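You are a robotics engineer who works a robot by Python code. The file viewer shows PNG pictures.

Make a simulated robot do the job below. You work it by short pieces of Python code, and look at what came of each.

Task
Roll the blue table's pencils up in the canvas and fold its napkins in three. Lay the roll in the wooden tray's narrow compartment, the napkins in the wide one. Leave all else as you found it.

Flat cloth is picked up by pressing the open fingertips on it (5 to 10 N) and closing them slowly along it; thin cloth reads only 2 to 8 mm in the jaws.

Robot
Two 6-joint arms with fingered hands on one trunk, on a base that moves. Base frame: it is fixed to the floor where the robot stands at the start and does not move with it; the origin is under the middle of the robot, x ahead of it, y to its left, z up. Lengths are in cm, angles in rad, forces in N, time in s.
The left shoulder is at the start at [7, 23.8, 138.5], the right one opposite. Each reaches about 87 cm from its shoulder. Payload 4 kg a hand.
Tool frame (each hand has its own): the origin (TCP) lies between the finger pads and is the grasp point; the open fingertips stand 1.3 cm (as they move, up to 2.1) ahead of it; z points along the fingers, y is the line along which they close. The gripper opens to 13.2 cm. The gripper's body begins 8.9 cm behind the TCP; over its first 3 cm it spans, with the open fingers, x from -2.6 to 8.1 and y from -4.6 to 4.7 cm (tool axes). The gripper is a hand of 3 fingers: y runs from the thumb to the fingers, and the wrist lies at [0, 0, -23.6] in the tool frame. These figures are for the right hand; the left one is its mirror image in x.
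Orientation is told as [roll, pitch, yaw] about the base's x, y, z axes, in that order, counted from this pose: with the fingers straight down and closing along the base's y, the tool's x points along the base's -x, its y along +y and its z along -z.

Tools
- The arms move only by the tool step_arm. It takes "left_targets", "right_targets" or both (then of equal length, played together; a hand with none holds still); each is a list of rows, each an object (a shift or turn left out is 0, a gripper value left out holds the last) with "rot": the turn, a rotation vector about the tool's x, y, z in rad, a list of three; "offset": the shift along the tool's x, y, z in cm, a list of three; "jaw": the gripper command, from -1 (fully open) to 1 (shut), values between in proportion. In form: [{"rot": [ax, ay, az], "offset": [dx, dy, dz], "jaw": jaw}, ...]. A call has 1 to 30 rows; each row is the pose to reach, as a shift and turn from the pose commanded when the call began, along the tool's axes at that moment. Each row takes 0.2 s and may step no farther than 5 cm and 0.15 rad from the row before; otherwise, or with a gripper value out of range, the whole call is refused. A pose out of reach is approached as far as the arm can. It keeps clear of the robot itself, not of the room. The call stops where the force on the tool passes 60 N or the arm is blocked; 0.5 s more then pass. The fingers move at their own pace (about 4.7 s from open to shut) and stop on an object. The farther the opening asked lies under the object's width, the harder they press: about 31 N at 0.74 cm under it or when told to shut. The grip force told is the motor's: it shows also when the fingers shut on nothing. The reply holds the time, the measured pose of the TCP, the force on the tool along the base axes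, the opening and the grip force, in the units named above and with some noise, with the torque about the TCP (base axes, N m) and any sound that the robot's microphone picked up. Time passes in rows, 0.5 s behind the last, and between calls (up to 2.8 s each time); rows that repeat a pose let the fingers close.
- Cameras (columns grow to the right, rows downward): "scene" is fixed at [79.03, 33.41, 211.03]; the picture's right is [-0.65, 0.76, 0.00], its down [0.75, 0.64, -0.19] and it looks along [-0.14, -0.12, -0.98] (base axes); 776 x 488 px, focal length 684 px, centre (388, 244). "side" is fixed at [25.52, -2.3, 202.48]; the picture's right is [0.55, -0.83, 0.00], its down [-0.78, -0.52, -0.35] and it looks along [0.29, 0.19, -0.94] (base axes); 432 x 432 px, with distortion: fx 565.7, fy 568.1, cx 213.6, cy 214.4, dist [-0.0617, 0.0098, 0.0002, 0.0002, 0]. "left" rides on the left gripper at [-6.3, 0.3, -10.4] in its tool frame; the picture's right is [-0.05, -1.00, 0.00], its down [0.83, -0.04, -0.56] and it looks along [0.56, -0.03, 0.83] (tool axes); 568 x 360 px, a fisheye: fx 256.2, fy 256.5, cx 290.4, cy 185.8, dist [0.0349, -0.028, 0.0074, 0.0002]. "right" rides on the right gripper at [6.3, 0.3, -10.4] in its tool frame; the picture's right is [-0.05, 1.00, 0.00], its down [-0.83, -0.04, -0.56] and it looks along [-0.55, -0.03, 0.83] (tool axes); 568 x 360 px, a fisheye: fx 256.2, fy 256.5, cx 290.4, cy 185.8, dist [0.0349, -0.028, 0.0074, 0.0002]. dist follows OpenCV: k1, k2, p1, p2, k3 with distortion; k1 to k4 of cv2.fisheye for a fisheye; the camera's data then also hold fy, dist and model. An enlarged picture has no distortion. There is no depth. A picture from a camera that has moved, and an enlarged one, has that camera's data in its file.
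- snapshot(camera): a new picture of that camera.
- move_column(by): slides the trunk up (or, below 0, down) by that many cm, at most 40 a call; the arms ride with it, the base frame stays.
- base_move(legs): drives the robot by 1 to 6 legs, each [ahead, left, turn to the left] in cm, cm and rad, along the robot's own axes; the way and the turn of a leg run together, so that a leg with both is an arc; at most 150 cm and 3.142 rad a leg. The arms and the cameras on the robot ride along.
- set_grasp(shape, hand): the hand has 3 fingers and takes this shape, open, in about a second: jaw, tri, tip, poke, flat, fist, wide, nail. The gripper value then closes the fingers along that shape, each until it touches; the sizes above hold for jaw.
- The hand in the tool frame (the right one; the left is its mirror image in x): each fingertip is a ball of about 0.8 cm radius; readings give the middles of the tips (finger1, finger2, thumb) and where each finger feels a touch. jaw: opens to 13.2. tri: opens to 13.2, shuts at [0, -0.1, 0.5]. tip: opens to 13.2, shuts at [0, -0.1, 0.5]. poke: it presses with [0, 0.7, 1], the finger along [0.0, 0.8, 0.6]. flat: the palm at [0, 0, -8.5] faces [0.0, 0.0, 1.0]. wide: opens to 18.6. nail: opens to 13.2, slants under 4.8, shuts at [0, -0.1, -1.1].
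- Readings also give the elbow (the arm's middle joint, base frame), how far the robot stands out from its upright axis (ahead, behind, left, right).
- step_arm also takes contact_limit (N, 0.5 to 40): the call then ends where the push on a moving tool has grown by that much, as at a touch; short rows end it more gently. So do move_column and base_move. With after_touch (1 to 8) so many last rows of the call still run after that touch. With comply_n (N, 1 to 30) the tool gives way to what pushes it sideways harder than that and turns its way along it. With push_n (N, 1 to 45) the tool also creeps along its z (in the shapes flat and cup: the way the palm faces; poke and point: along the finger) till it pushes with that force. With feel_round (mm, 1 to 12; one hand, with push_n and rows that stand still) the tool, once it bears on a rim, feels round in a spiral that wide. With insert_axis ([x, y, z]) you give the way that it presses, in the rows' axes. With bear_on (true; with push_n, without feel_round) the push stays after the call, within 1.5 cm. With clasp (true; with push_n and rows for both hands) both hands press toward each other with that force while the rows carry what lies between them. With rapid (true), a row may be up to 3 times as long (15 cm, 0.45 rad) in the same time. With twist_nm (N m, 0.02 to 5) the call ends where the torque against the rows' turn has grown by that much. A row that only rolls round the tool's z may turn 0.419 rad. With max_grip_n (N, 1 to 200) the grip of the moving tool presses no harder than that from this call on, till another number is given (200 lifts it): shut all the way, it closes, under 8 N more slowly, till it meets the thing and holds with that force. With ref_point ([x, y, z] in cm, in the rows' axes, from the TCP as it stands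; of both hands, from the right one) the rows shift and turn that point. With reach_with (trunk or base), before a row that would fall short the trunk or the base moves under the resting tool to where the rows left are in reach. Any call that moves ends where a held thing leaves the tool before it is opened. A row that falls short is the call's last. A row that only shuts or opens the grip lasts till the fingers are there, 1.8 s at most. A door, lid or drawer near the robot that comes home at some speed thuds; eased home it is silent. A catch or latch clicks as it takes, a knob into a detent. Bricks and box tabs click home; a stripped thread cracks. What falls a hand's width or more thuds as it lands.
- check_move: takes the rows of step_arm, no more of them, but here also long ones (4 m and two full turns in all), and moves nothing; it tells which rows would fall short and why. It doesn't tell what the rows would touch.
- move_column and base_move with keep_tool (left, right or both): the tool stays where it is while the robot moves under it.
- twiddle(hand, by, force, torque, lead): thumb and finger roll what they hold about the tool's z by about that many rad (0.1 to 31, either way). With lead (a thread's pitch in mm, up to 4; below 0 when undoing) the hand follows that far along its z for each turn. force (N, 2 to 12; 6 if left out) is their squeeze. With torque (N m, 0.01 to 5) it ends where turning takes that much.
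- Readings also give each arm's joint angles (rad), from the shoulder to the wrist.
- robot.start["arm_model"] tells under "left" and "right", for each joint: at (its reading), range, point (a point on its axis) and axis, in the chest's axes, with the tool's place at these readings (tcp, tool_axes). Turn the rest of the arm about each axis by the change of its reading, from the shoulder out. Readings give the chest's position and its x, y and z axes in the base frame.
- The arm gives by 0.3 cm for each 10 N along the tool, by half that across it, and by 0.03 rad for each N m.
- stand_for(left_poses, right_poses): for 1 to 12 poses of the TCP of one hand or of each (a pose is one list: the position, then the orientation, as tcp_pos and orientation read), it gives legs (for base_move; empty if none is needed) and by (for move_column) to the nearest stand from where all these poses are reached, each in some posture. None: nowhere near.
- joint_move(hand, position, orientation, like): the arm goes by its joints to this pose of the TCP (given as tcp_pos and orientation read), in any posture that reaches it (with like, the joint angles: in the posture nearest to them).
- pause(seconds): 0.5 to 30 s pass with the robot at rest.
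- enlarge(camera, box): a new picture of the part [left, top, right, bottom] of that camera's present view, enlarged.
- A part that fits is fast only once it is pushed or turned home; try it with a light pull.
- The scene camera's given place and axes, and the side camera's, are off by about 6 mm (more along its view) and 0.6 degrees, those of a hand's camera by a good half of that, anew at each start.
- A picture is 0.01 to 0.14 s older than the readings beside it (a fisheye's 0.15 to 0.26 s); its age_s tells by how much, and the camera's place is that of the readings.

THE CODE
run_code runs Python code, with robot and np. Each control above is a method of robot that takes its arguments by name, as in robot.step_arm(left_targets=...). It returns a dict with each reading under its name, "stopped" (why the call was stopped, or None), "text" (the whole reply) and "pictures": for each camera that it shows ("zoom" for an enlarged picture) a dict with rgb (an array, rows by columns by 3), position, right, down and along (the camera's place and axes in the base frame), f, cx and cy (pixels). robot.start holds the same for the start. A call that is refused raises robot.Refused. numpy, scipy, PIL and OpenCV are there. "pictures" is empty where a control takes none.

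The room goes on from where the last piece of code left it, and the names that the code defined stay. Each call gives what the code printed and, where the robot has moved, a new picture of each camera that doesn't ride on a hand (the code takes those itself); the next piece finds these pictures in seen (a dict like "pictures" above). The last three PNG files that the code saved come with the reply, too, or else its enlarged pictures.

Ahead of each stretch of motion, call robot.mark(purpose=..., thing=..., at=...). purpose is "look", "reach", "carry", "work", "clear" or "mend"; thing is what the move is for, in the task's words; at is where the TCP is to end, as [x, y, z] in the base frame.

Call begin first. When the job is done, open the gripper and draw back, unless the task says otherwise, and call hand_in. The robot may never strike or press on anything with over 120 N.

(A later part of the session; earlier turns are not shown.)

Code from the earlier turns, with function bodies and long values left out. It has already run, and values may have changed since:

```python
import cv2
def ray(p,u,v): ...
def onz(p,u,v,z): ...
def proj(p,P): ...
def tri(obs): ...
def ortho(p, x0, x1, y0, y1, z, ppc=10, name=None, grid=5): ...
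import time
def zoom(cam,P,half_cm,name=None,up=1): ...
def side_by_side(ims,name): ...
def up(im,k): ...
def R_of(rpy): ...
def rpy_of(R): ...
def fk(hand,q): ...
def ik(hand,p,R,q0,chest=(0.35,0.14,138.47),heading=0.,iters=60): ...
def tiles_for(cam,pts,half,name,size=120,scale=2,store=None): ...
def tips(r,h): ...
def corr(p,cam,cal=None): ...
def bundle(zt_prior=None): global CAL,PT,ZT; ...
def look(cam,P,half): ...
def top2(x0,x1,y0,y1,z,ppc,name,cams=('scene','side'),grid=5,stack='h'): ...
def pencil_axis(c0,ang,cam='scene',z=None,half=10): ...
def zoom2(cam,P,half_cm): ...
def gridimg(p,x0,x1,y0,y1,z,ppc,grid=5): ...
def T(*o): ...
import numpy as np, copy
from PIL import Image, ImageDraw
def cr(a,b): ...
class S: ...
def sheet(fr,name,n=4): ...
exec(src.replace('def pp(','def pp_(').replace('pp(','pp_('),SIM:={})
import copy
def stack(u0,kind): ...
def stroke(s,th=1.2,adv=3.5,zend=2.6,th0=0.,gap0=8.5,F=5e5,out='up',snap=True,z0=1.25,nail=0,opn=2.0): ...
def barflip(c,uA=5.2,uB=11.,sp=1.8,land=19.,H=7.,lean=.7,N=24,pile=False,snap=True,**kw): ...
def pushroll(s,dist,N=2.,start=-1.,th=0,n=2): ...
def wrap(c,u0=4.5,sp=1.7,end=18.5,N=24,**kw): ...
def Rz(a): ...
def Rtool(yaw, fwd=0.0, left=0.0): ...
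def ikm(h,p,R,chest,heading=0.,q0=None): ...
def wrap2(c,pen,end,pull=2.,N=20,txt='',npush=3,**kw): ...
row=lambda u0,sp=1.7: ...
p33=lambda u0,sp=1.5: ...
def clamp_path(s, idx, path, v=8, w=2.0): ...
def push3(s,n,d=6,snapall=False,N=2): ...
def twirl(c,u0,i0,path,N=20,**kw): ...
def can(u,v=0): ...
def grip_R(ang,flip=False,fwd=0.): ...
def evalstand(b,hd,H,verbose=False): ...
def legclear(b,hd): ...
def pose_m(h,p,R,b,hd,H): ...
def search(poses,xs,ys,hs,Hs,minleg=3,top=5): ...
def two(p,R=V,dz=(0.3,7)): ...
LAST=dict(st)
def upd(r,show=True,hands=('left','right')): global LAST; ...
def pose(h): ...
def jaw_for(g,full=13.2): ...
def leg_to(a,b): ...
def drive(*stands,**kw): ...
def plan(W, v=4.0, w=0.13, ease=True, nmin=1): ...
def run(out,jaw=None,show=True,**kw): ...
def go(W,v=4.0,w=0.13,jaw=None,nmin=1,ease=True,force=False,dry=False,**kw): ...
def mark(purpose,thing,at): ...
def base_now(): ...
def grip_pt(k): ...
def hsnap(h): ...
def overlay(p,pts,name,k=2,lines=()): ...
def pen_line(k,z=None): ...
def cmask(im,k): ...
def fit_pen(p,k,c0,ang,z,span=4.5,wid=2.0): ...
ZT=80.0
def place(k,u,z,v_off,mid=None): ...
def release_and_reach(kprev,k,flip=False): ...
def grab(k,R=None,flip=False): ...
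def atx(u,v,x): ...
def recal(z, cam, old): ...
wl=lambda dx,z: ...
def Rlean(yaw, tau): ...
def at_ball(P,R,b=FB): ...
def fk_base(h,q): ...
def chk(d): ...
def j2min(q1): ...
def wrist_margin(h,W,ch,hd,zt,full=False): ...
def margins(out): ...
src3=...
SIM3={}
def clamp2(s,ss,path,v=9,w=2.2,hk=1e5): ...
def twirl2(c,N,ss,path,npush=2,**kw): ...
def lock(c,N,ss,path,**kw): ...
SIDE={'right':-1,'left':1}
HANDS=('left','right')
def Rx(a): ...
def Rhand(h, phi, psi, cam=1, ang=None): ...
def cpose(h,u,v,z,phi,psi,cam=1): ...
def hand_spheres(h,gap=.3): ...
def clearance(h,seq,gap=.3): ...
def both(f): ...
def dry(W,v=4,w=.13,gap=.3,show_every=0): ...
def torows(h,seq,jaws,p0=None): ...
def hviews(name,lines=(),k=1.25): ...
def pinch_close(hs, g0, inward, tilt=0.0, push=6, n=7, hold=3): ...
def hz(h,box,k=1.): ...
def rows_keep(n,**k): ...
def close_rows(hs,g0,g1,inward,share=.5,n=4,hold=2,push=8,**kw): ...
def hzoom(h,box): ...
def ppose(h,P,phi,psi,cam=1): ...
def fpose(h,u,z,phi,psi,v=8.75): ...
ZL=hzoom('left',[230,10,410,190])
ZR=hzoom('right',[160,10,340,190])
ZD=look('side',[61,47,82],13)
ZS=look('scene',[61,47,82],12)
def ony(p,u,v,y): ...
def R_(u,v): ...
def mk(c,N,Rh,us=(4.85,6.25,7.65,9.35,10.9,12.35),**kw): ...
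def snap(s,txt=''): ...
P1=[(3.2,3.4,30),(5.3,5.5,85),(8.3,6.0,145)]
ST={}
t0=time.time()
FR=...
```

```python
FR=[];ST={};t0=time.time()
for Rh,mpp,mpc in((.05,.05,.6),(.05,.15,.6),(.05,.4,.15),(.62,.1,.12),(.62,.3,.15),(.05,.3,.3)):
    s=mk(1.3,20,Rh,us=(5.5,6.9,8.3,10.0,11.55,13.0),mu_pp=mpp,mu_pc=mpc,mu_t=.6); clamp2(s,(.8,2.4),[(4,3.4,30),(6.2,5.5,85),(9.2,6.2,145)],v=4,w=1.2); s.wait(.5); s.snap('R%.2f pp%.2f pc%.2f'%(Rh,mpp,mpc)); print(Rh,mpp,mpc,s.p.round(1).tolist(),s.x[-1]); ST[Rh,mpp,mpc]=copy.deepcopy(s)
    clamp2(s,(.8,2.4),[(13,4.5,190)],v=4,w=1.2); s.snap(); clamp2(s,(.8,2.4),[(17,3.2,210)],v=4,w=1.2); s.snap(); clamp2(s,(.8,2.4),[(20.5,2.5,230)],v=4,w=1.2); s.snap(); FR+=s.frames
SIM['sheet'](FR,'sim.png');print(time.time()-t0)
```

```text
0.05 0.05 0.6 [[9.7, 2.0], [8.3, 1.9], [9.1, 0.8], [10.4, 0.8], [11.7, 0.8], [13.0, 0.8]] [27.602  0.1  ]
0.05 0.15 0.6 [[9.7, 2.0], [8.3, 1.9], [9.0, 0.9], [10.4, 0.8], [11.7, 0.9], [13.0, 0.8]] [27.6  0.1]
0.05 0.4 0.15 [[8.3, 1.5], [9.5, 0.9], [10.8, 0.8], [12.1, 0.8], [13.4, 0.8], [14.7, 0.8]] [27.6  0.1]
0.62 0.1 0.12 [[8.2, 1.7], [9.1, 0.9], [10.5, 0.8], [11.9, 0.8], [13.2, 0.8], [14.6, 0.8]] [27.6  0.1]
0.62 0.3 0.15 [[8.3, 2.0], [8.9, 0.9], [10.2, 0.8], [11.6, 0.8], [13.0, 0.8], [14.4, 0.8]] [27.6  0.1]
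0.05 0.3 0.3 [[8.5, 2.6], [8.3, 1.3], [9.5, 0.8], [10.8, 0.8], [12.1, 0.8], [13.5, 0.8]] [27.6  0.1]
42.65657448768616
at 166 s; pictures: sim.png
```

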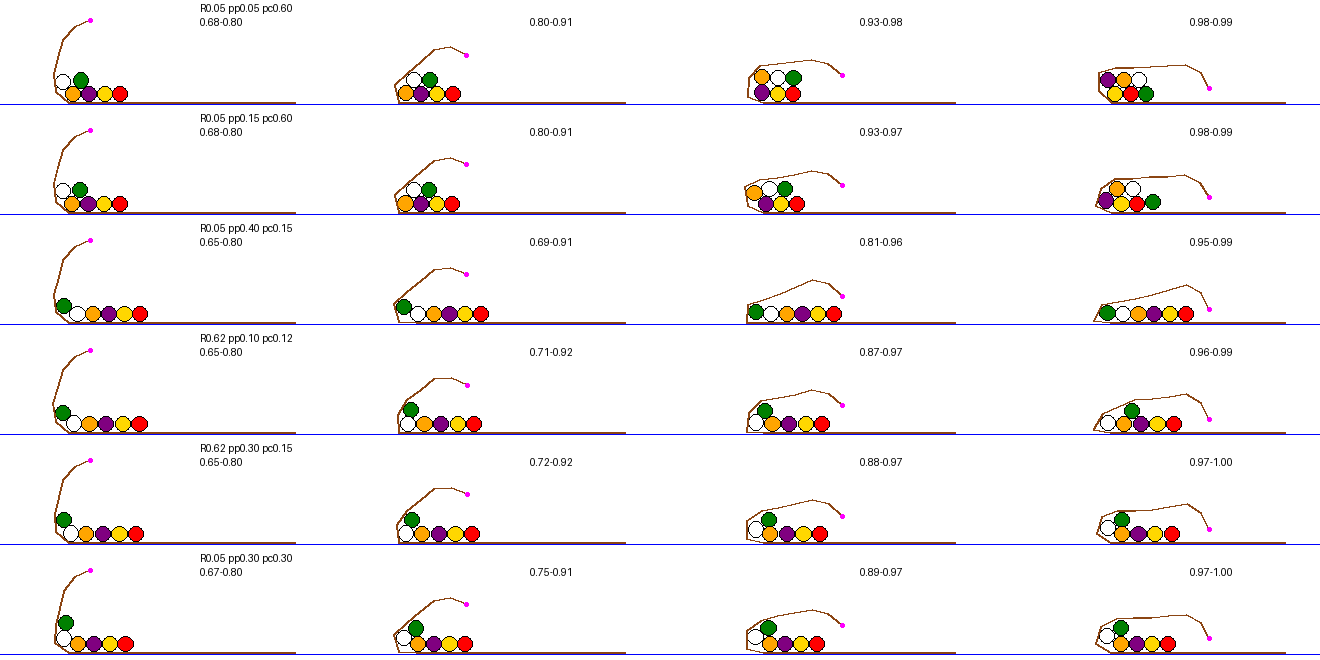

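```python
FR=[];t0=time.time()
for key in((.05,.4,.15),(.62,.1,.12)):
    for zs,phi in((.45,330),(.8,300),(1.6,270)):
        s=copy.deepcopy(ST[key]); s.frames=[]; s.mut=.8
        clamp2(s,(1.2,1.6),[(14,4.5,190),(18.5,3.2,210),(20.6,2.2,240),(20.3,zs,270),(18,zs,phi)],v=7,w=2); s.snap('R%.2f z%.1f'%(key[0],zs))
        clamp2(s,(1.2,1.6),[(15.5,zs,phi)],v=4,w=2); s.snap(); clamp2(s,(1.2,1.6),[(13,zs,phi)],v=4,w=2); s.snap(); s.hold=None; s.wait(1.2); s.snap('free'); FR+=s.frames
SIM['sheet'](FR,'sim.png');print(time.time()-t0)
```

```text
20.923382997512817
at 166 s; pictures: sim.png
```

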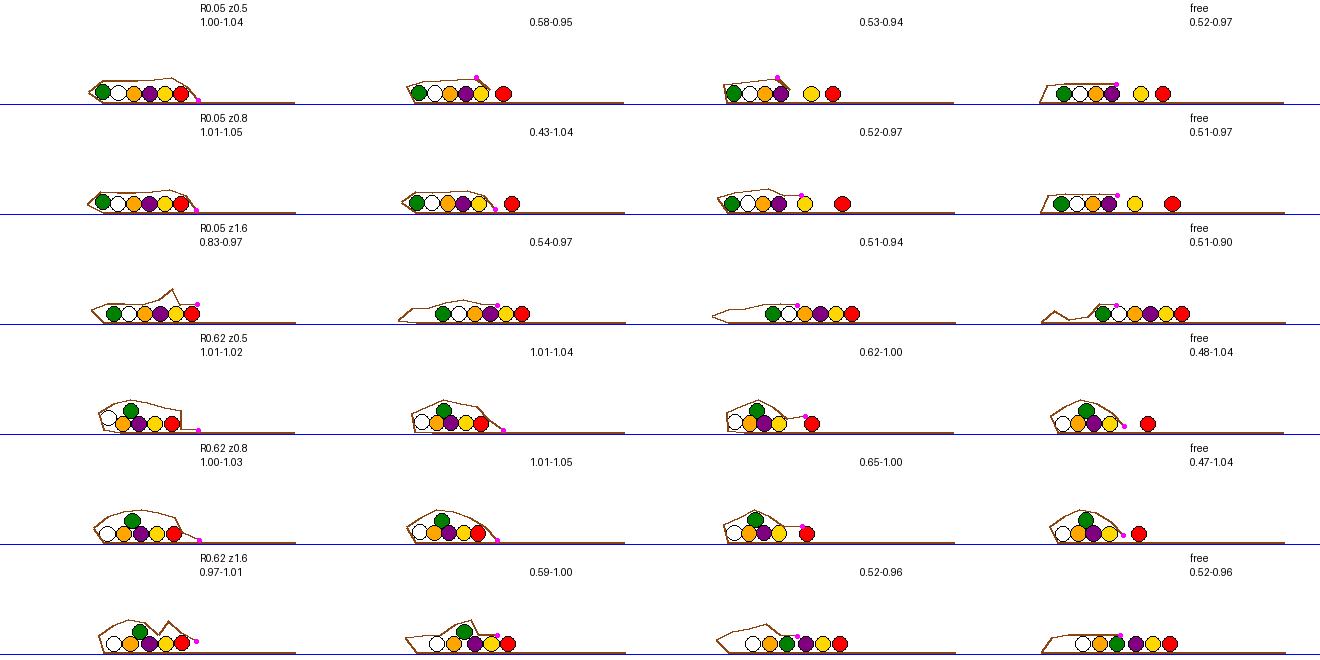

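```python
FR=[];t0=time.time(); PU={}
for key in((.05,.4,.15),(.62,.1,.12),(.62,.3,.15),(.05,.3,.3)):
    s=copy.deepcopy(ST[key]); s.frames=[]; s.mut=.8; ss=(.8,2.4)
    clamp2(s,ss,[(12,4.6,175),(13.6,2.9,185)],v=7,w=2); s.snap(str(key))
    clamp2(s,ss,[(11,6.3,150),(7,7.4,100),(6.5,8.2,90)],v=7,w=2); s.snap()
    clamp2(s,ss,[(10.5,8.4,130),(14.5,6,170),(16.3,3.2,190)],v=7,w=2); s.snap()
    clamp2(s,ss,[(13,7.6,150),(8,8.8,100),(7.5,9.6,90),(12,9.6,130),(16.8,6.5,170),(18.8,3.4,190)],v=7,w=2); s.snap()
    FR+=s.frames; PU[key]=s
SIM['sheet'](FR,'sim.png');print(time.time()-t0)
```

```text
20.219151258468628
at 166 s; pictures: sim.png
```

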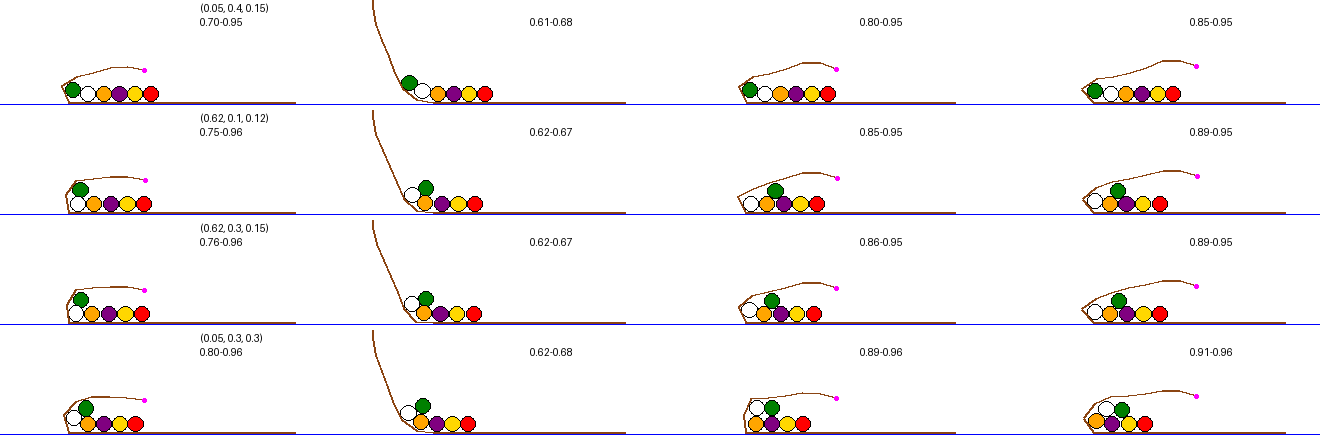

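```python
src4=src3.replace("s.pv+=dt*(Ft/s.pm-5*s.pv);s.pw+=dt*(cr(s.rel,Fp).sum(1)/s.pI-5*s.pw)","s.pv+=dt*(Ft/s.pm-s.dp*s.pv);s.pw+=dt*((cr(s.rel,Fp).sum(1)+s.tq)/s.pI-s.dp*s.pw)")
# contact forces act at the surface: add the rounding radius' lever and surface speed
src4=src4.replace("lim=s.mm*fn;q=","bi=s.body[s.I];ba=s.body[s.A];om=np.r_[0,s.pw,0];vt=vt-om[bi]*s.r[s.I]-om[ba]*s.r[s.A]\n            lim=s.mm*fn;q=")
src4=src4.replace("G=fn[:,None]*n+np.clip(q-500*vt,-lim,lim)[:,None]*tn;","ft=np.clip(q-500*vt,-lim,lim);s.tq=(np.bincount(bi,-ft*s.r[s.I],M+2)+np.bincount(ba,-ft*s.r[s.A],M+2))[1:-1];G=fn[:,None]*n+ft[:,None]*tn;")
src4=src4.replace("s.n+=1;F=","s.tq=0;s.n+=1;F=").replace("s.hold=None;s.hi=0","s.dp=.5;s.hold=None;s.hi=0")
# round rods: one point each
src4=src4.replace("s.ok=ok","P=np.arange(s.nP);J0=s.S[:,0];keep=~((P>=N)&(P<N+6*M)&((P-N)%6!=0));ks=~((J0>=N)&(J0<N+6*M)&((J0-N)%6!=0));ok&=keep[:,None]&ks[None,:];s.ok=ok")
SIM4={}; exec(src4.replace('pp(','pp_('),SIM4); SIM4['S'].snap=snap
def mk4(c,N,us,rr=.65,**kw):
    s=SIM4['S']([(u,.2+rr) if np.isscalar(u) else u for u in us],c=c,N=N,L=27.6,**kw); s.R=1e-3; s.r[s.N:s.N+36]=rr; s.pm=40.; s.pI=9.; s.ox=-3; s.k=6e6; s.wait(.1); return s
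FR=[];ST={};t0=time.time()
for mpp,mpc,dp in((.3,.6,1.),(.6,.6,1.),(1.,1.,1.),(.5,.6,3.),(.3,.3,3.)):
    s=mk4(1.3,20,(5.5,6.9,8.3,10.0,11.55,13.0),mu_pp=mpp,mu_pc=mpc,mu_t=.8,mu_cc=.7); s.dp=dp; clamp2(s,(.8,2.4),[(4,3.4,30),(6.2,5.5,85),(9.2,6.2,145)],v=2.5,w=.8); s.wait(1.); s.snap('pp%.2f pc%.2f d%g'%(mpp,mpc,dp)); print(mpp,mpc,dp,s.p.round(1).tolist()); ST[mpp,mpc,dp]=copy.deepcopy(s)
    clamp2(s,(.8,2.4),[(13,4.5,190)],v=3,w=1.2); s.snap(); clamp2(s,(.8,2.4),[(17,3.2,210)],v=3,w=1.2); s.snap(); clamp2(s,(.8,2.4),[(20.5,2.5,230)],v=3,w=1.2); s.snap(); FR+=s.frames
SIM['sheet'](FR,'sim.png');print(time.time()-t0)
```

```text
0.3 0.6 1.0 [[9.8, 0.8], [11.1, 0.8], [12.5, 0.8], [13.8, 0.8], [15.1, 0.8], [16.5, 0.8]]
0.6 0.6 1.0 [[11.0, 2.0], [9.0, 0.8], [10.3, 0.8], [11.6, 0.8], [12.9, 0.8], [14.2, 0.8]]
1.0 1.0 1.0 [[8.1, 2.9], [8.3, 1.6], [9.4, 0.9], [10.6, 0.8], [11.9, 0.8], [13.2, 0.8]]
0.5 0.6 3.0 [[8.3, 1.9], [9.0, 0.8], [10.4, 0.8], [11.7, 0.8], [13.0, 0.8], [14.3, 0.8]]
0.3 0.3 3.0 [[8.8, 1.0], [10.1, 0.8], [11.4, 0.8], [12.7, 0.8], [14.0, 0.8], [15.3, 0.8]]
27.607537746429443
at 166 s; pictures: sim.png
```

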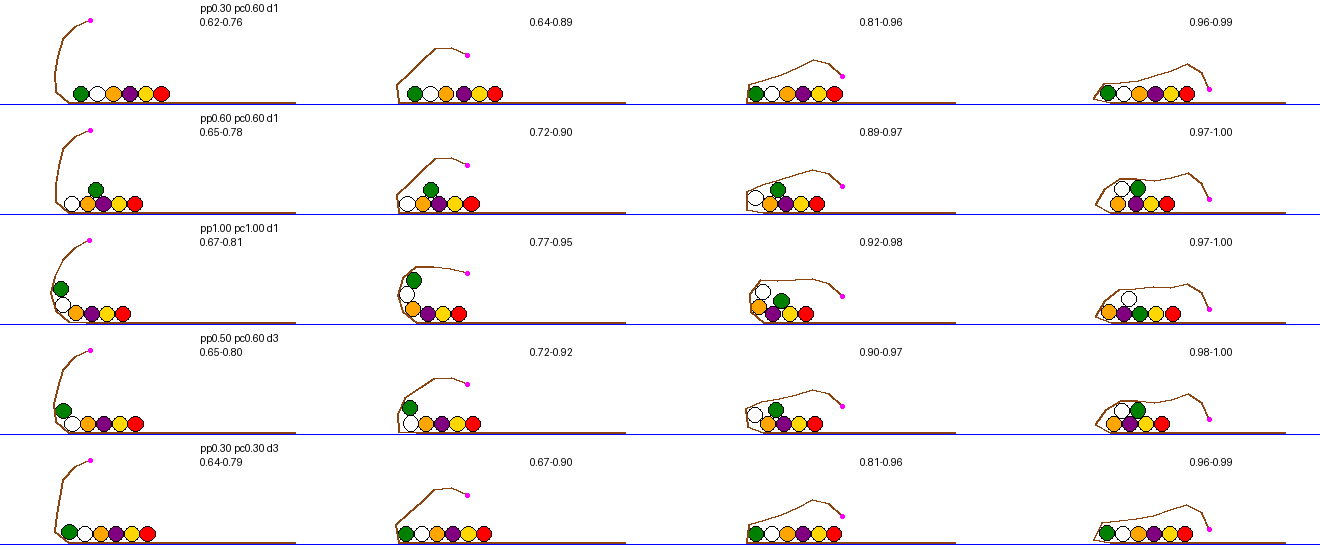

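```python
W=both(lambda h:[fpose(h,11.6,4.9,175,56,8.8),fpose(h,15,3.5,200,56,8.8)])
r=go(W,v=.55,w=.08)
for h in HANDS: print(LAST[h+'_fingertips'])
hviews('h.png'); 
ZD=look('side',[58,47,82],13); ZS=look('scene',[58,47,82],12); side_by_side([up(ZD['rgb'],1.4),up(ZS['rgb'][:,130:650],1.25)],'a.png')
```

```text
l [56.29, 56.14, 83.63] [0.946, 0.286, 2.95] F [-1.0, -0.9, -0.3] gap 0.0 grip 30.6
r [57.13, 37.25, 84.01] [0.944, -0.283, 0.206] F [0.1, 1.6, -0.2] gap 0.08 grip 30.8
   left joints allow a turn about the tool's z of: [1.047, -4.887] | right joints allow a turn about the tool's z of: [4.887, -1.047]
[[-1.15, 0.58, 0.53], [1.27, -0.21, 0.08], [-0.01, 0.16, -0.11]]
[[1.2, 0.31, 0.25], [-1.14, 0.63, 0.38], [-0.09, -0.14, -0.04]]
at 171 s; pictures: scene, side, h.png, a.png
```

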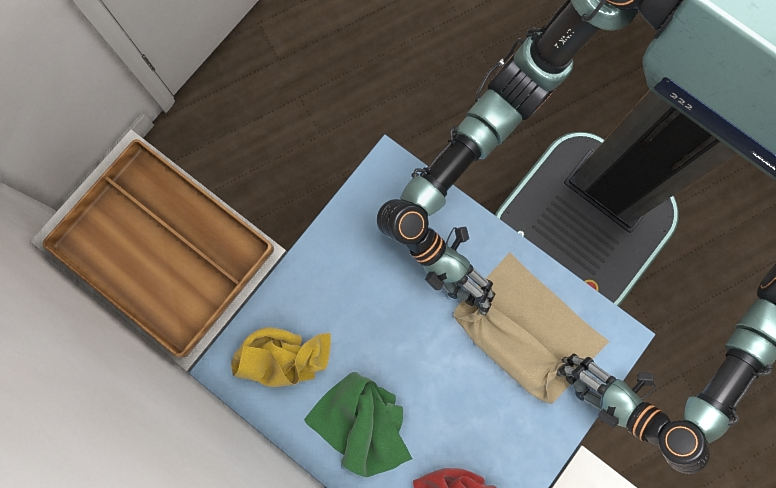

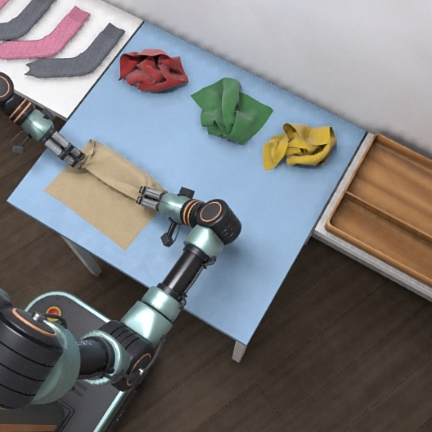

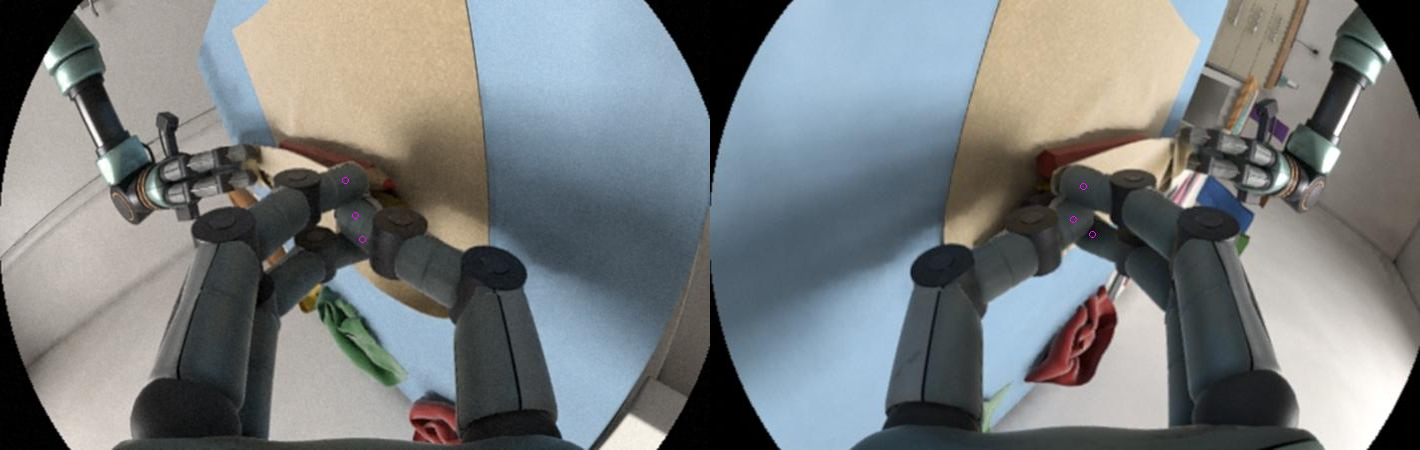

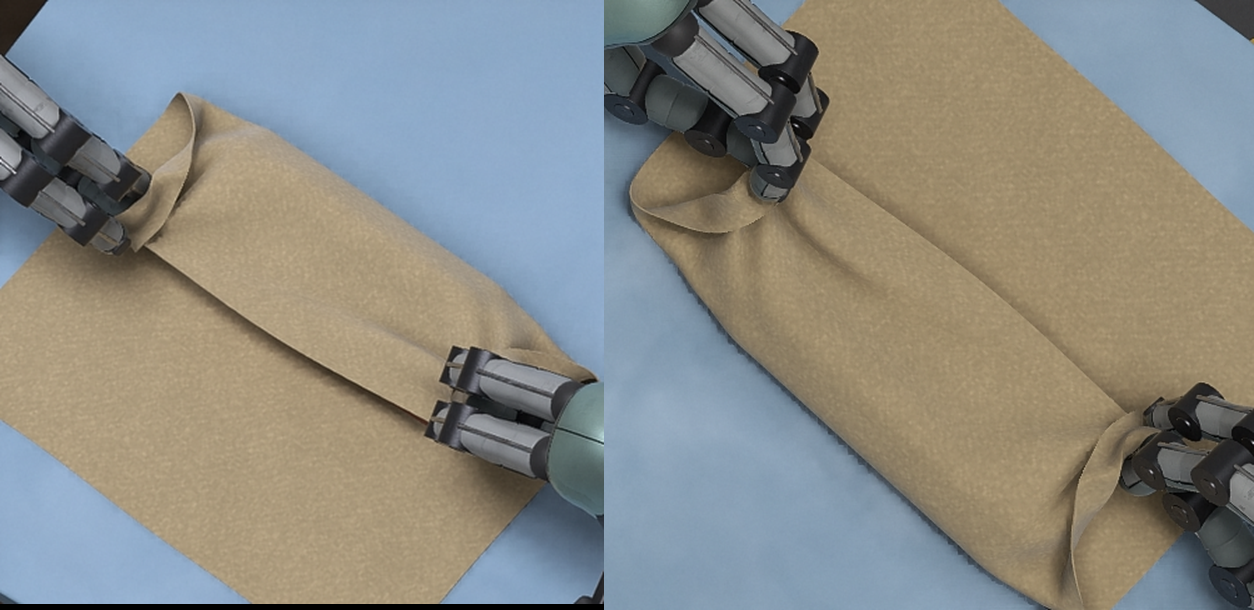

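```python
ZL=hzoom('left',[200,80,360,200]); ZR=hzoom('right',[230,80,390,200]); side_by_side([up(ZL['rgb'],1.15),up(ZR['rgb'],1.15)],'h.png')
top2(42,68,31,63,ZT+2,20,'a.png',grid=2);
```

```text
at 175 s; pictures: h.png, a.png
```

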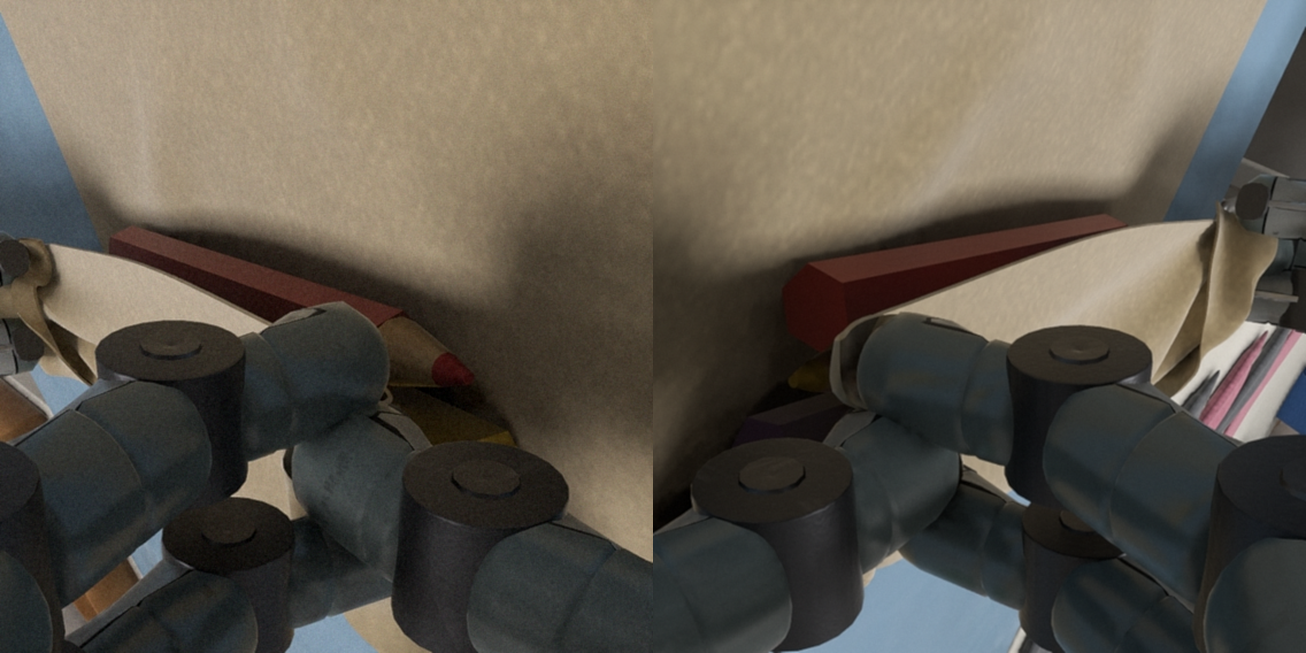

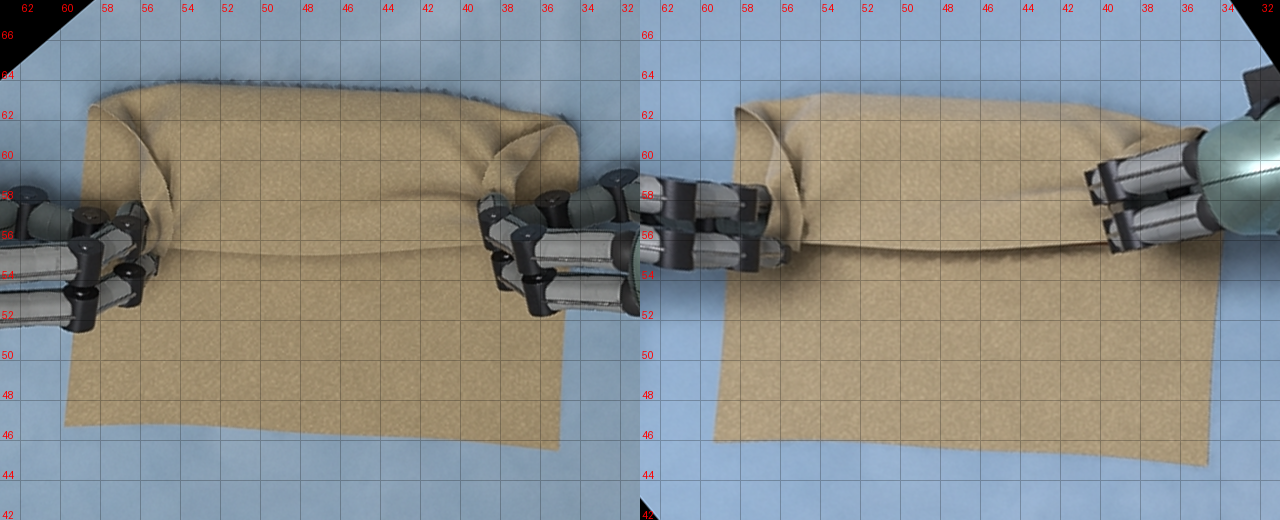

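```python
f=1.15
print('red butt',onz(ZR,(815-653)/f,305/f,80.8).round(2),'red tip',onz(ZL,474/f,378/f,80.8).round(2))
print('red butt tri',tri([(ZR,(815-653)/f,305/f),(ZL,122/f,245/f)]))
print('yel tip',onz(ZR,(790-653)/f,378/f,80.8).round(2),'pur butt edge',onz(ZR,(745-653)/f,430/f,80.8).round(2),'yel butt',onz(ZL,500/f,445/f,80.8).round(2))
# dense height of the flap from the two fixed cameras (plane sweep)
def heightmap(x0,x1,y0,y1,zs,ppc=12,win=11):
    P=[(x0+x1)/2,(y0+y1)/2,ZT+1]; half=np.hypot(x1-x0,y1-y0)/2*.95; a=look('scene',P,half); b=look('side',P,half); S=[]
    def g(p,z):
        im=cv2.cvtColor(ortho(p,x0,x1,y0,y1,z,ppc),cv2.COLOR_RGB2GRAY).astype(np.float32); return cv2.GaussianBlur(im,(0,0),.7)-cv2.GaussianBlur(im,(0,0),3)
    for z in zs:
        A,B=g(a,z),g(b,z); bl=lambda M:cv2.GaussianBlur(M,(0,0),win/2)
        S.append(bl(A*B)/np.sqrt(bl(A*A)*bl(B*B)+1e-3))
    S=np.array(S); return np.array(zs)[S.argmax(0)],S.max(0),S
zs=np.arange(79.6,85,.1); Hm,Cf,S=heightmap(50,66,41,53,zs,ppc=16,win=7)
prof=S[:,:,20:-20].mean(2)
for i in range(4,256,8): print(round(66-i/16,1),round(zs[prof[:,i].argmax()]-ZT,1),round(float(prof[:,i].max()),2),end=' | ')
```

```text
red butt [56.53 39.09 80.8 ] red tip [56.87 54.88 80.8 ]
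red butt tri (array([56.57 , 39.162, 80.755]), [0.01, 0.01])
yel tip [57.8  38.93 80.8 ] pur butt edge [58.54 38.06 80.8 ] yel butt [58.03 55.12 80.8 ]
65.8 0.1 0.17 | 65.2 0.1 0.25 | 64.8 -0.0 0.32 | 64.2 2.5 0.35 | 63.8 0.8 0.7 | 63.2 0.8 0.64 | 62.8 4.4 0.15 | 62.2 2.5 0.24 | 61.8 2.9 0.43 | 61.2 3.0 0.59 | 60.8 2.9 0.52 | 60.2 2.6 0.45 | 59.8 2.4 0.44 | 59.2 2.2 0.48 | 58.8 2.1 0.48 | 58.2 2.1 0.39 | 57.8 2.2 0.34 | 57.2 2.3 0.3 | 56.8 2.6 0.46 | 56.2 2.6 0.6 | 55.8 2.6 0.81 | 55.2 2.5 0.87 | 54.8 2.5 0.47 | 54.2 0.2 0.5 | 53.8 0.2 0.59 | 53.2 0.2 0.62 | 52.8 0.2 0.63 | 52.2 0.2 0.7 | 51.8 0.2 0.67 | 51.2 0.1 0.7 | 50.8 0.1 0.7 | 50.2 0.1 0.68 |
at 178 s; pictures: 361_zoom.png, 362_zoom.png
```

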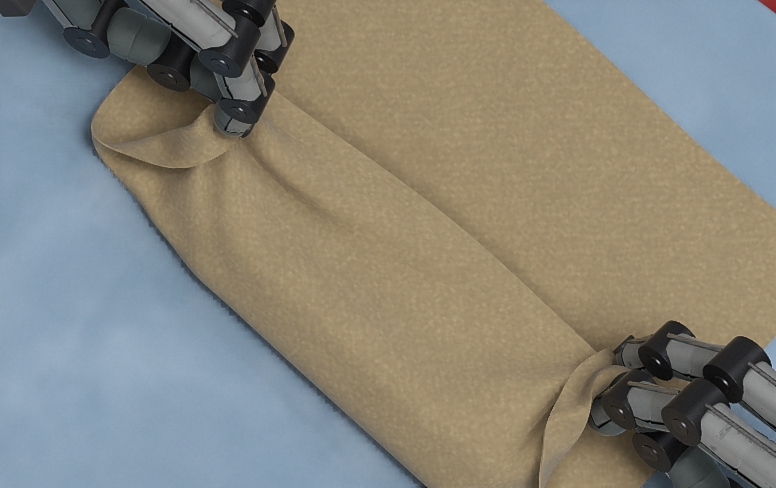

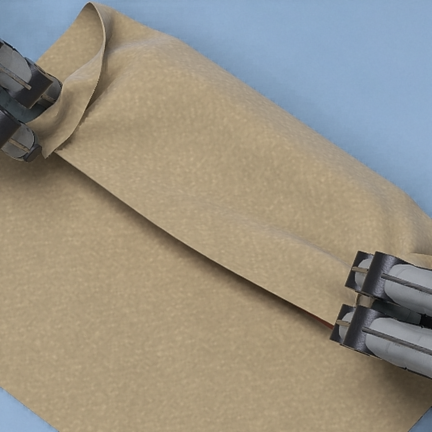

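```python
def setcloth(s,poly):
    poly=np.array(poly,float); L=np.r_[0,np.cumsum(np.linalg.norm(np.diff(poly,axis=0),axis=1))]
    t=L[-1]-np.arange(s.N)[::-1]*s.l; s.x=np.stack([np.interp(t,L,poly[:,0]),np.interp(t,L,poly[:,1])],-1); s.v[:]=0; s.n=0; return L[-1]
def now_state(c,N,mpp,mpc,dp=1.5):
    s=SIM4['S']([(12.05,2.0),(11.4,.85),(12.72,.85),(14.04,.85),(15.36,.85),(16.68,.85)],c=c,N=N,L=27.8,mu_pp=mpp,mu_pc=mpc,mu_t=.8,mu_cc=.7); s.R=1e-3; s.r[s.N:s.N+36]=.65; s.pm=40.; s.pI=9.; s.ox=-3; s.k=6e6; s.dp=dp
    setcloth(s,[(19.5,2.5),(15,2.3),(12,3.05),(10.7,2.3),(10.15,1),(10.6,.1),(27.8,.1)]); s.cur=np.array([s.x[0,0]-1.6,2.6,190]); 
    clamp2(s,(.8,2.4),[(16.6,2.7,195)],v=2); s.wait(.2); return s
def tailfold(s,H,end,snap=True):
    s.hold=None; Wt=np.zeros((1,s.N)); Wt[0,-1]=1; s.Wt=Wt; s.hk=1e5; cur=s.x[-1].copy()
    f=s.p[:,0].max()+.7; Lt=27.8-f; ft=27.8-H  # foot of the wall when upright
    for k,p in enumerate([(27,3),(f+Lt*.6,Lt*.72),(ft+1,H-1.2),(ft-H*.5,H*.72),(end+1.5,4),(end,1.5)]):
        p=np.array(p); n=int(np.linalg.norm(p-cur)/7/s.dt)
        for i in range(n): s.hold=(cur+(p-cur)*(i+1)/n)[None]; s.step()
        cur=p
        if k==2 and snap: s.snap('up')
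    s.hold=None; s.wait(.8); s.snap('tail')
FR=[];t0=time.time(); WS={}
for mpp,mpc in((.35,.5),(.55,.7)):
    for uend,H,end in((18,12,8),(21,14,4),(23,14,4)):
        s=now_state(1.4,20,mpp,mpc); clamp2(s,(.8,2.4),[(uend-1,2.8,205),(uend,1.6,220)],v=3); s.snap('pp%.2f u%g'%(mpp,uend)); s.hold=None; s.wait(.8); s.snap('free'); tailfold(s,H,end); FR+=s.frames; WS[mpp,uend]=s
SIM['sheet'](FR,'sim.png');print(time.time()-t0)
```

```text
31.774146795272827
at 178 s; pictures: sim.png
```

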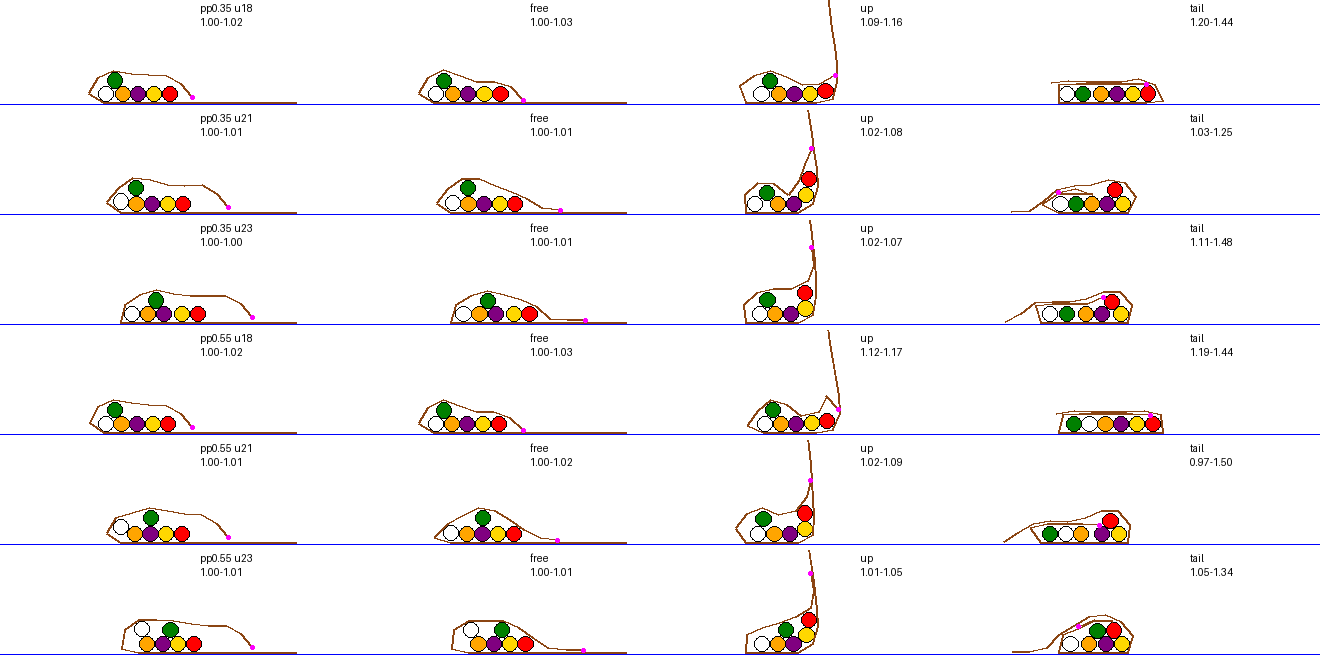

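```python
def fence(s,path,off=(.5,.5),zb=1.1,v=2.5,ss=(.7,1.3)):
    # one fingertip ball at (u,zb) behind the held edge
    Wt=np.zeros((1,s.N)); a=1.0; i=int(a/s.l); t=a/s.l-i; Wt[0,i]=1-t; Wt[0,i+1]=t; s.Wt=Wt; s.hk=3e5
    for u in path:
        u0=s.h[0]; n=int(abs(u-u0)/v/s.dt)
        for i in range(n):
            s.h=np.array([u0+(u-u0)*(i+1)/n,zb]); s.hold=(s.h+off)[None]; s.step()
        s.snap('u%g'%u)
def ball_only(s):
    s.fing=lambda s=s: np.array([s.h,s.h+[0,.01],s.h+[0,.02],[60,30],[60,31],[60,32]],float); s.fp=s.fing(); s.n=0
    I=np.arange(s.nP); cl=(s.S[:,0]<s.N); fg=(s.S[:,0]>=s.nP-6)
    s.ok=s.ok.copy(); s.ok[np.ix_(I>=s.nP-6,cl)]=False; s.ok[np.ix_(I<s.N,fg)]=False; s.mu=s.mu.copy(); s.mu[I>=s.nP-6,:]=.5; s.mu[:,fg]=.5
FR=[];t0=time.time(); FS={}
for mpp,mpc,mt in((.3,.5,.8),(.55,.7,.8),(.4,.6,.5)):
    for off in((.3,.3),(.3,1.5)):
        s=now_state(1.3,28,mpp,mpc); s.mut=mt; clamp2(s,(.8,2.4),[(18.3,2.6,220),(18.9,1.6+off[1],260)],v=3); s.h=np.array([18.6,1.1]); ball_only(s)
        fence(s,[16.8,15.3,13.8],off); s.hold=None; s.h=np.array([40,9.]); s.fp=s.fing(); s.wait(1.2); s.snap('free'); FR+=s.frames; FS[mpp,off]=s
SIM['sheet'](FR,'sim.png');print(time.time()-t0)
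```

```text
18.420421361923218
at 178 s; pictures: sim.png
```

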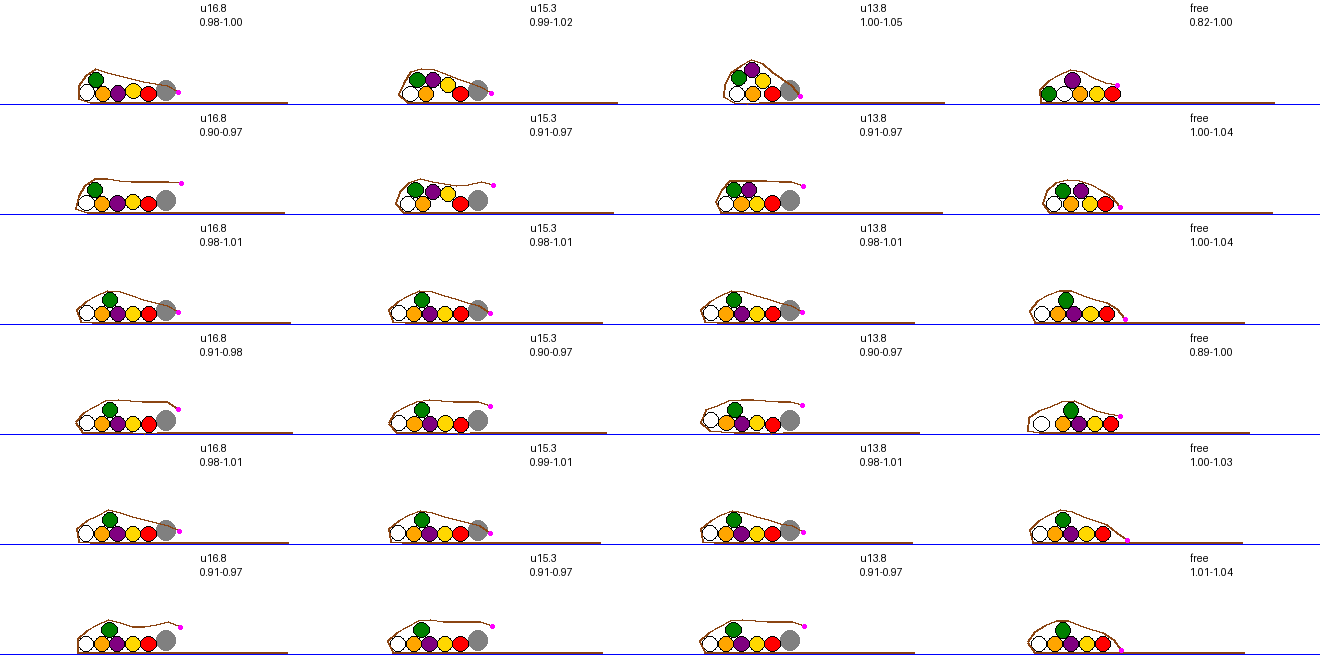

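```python
W=both(lambda h:[fpose(h,16.6,3.0,210,50,8.85),fpose(h,17.8,2.3,218,45,8.85)])
out,kn=plan({h:[pose(h)]+W[h] for h in W},.5,.06)
for h in HANDS: print(clearance(h,out[h],2.2)[:,0].round(1))
r=go(W,v=.5,w=.06)
mark('clear','canvas',pose('right')[0]+[0,-8,4])
r=upd(robot.step_arm(left_targets=[{'jaw':jaw_for(2.0)}],right_targets=[{'jaw':jaw_for(2.0)}]),False)
W=both(lambda h:[(pose(h)[0]+np.array([0,SIDE[h]*3.5,.4]),pose(h)[1]),(pose(h)[0]+np.array([0,SIDE[h]*8,3.5]),pose(h)[1])])
r=go(W,v=[.7,1.6])
hviews('h.png'); top2(42,68,31,63,ZT+1.5,20,'a.png',grid=2);
def profile(x0,x1,y0,y1,step=.5,zmax=85):
    zs=np.arange(79.7,zmax,.1); Hm,Cf,S=heightmap(x0,x1,y0,y1,zs,ppc=16,win=7); prof=S[:,:,8:-8].mean(2)
    print(' '.join('%.1f:%.1f%s'%(x1-i/16,zs[prof[:,i].argmax()]-ZT,'' if prof[:,i].max()>.3 else '?') for i in range(0,prof.shape[1],int(16*step))))
profile(50,66,42,52)
```

```text
[1.  0.9 0.8 0.7 0.6 0.4 0.2 0. ]
[1.4 1.3 1.2 1.1 1.  0.8 0.6 0.5]
l [53.71, 56.14, 82.36] [0.672, 0.45, 2.644] F [-0.7, -1.6, -0.1] gap 0.0 grip 31.4
r [54.44, 37.33, 82.87] [0.667, -0.452, 0.504] F [-0.1, 2.0, -0.1] gap 0.04 grip 31.3
   left joints allow a turn about the tool's z of: [0.698, -5.061] | right joints allow a turn about the tool's z of: [5.061, -0.698]
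l [53.7, 64.14, 85.89] [0.672, 0.449, 2.644] F [-1.1, -0.7, 0.0] gap 1.92 grip 0.1
r [54.4, 29.3, 86.38] [0.667, -0.45, 0.504] F [0.2, 0.8, -0.3] gap 2.05 grip 0.1
   left joints allow a turn about the tool's z of: [0.873, -5.061] | right joints allow a turn about the tool's z of: [5.061, -0.873]
66.0:4.6? 65.5:4.6? 65.0:4.8? 64.5:-0.0? 64.0:0.2? 63.5:-0.1? 63.0:2.1 62.5:0.8 62.0:0.8 61.5:1.8 61.0:2.2 60.5:2.4 60.0:2.6 59.5:2.7 59.0:2.8 58.5:2.7 58.0:2.5 57.5:2.2 57.0:2.0 56.5:1.9 56.0:1.7 55.5:1.6 55.0:1.5 54.5:1.2 54.0:0.8 53.5:0.6 53.0:0.3 52.5:0.2 52.0:0.1 51.5:0.1 51.0:0.1 50.5:0.1
at 186 s; pictures: scene, side, h.png, a.png
```

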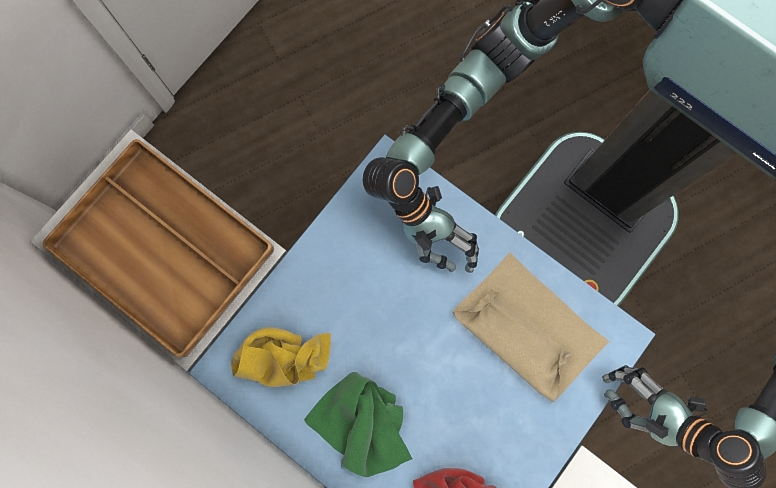

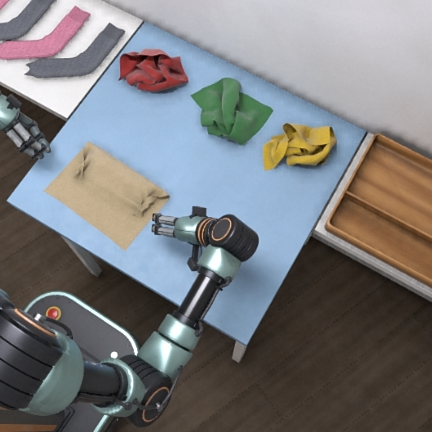

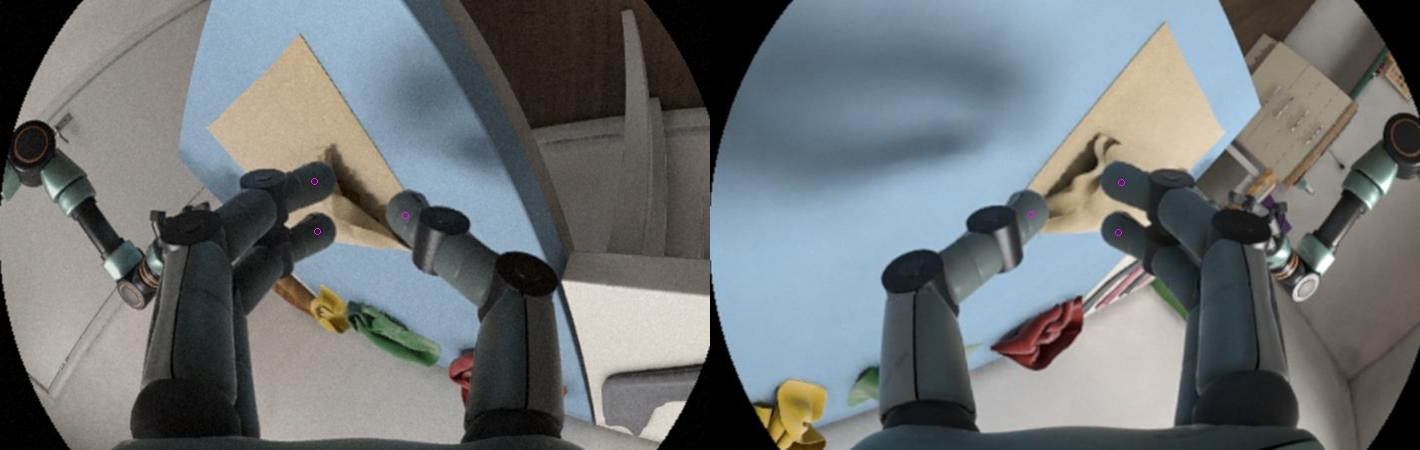

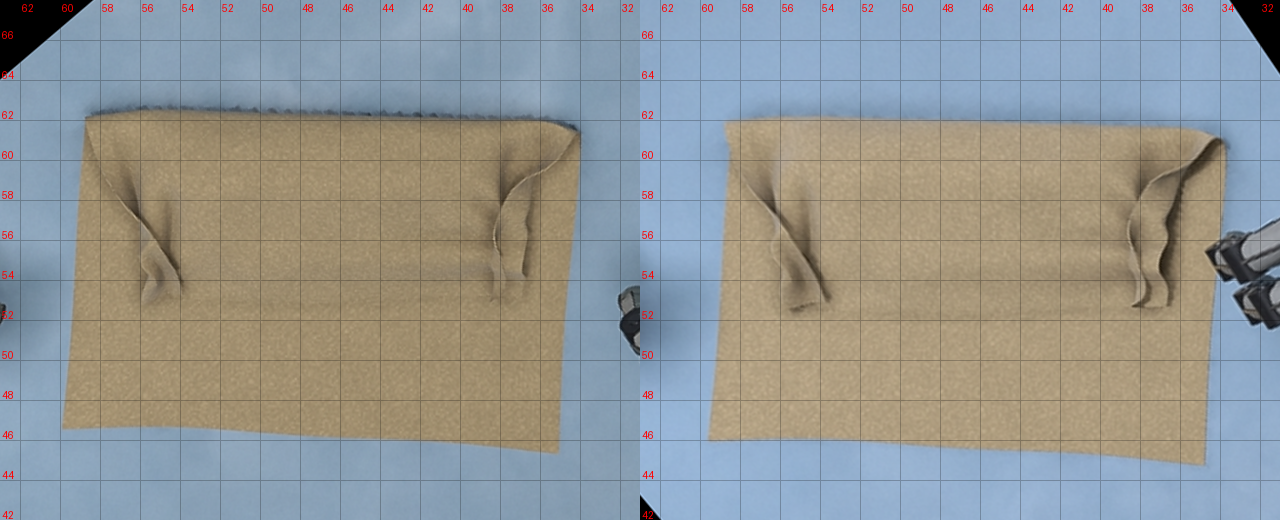

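```python
import inspect
print(base_now())
for h in HANDS: print(h,pose(h))
```

```text
[10.17  46.513  0.02 ]
left (array([53.7 , 64.14, 85.89]), array([[ 0.792, -0.611,  0.001],
       [-0.43 , -0.559, -0.709],
       [ 0.434,  0.561, -0.705]]))
right (array([54.4 , 29.3 , 86.38]), array([[-0.788, -0.615,  0.   ],
       [-0.435,  0.558,  0.707],
       [-0.435,  0.557, -0.707]]))
at 186 s; pictures: none, as the robot has not moved
```

```python
top2(38,104,0,70,80.5,11,'t.png')
```

```text
at 186 s; pictures: t.png
```

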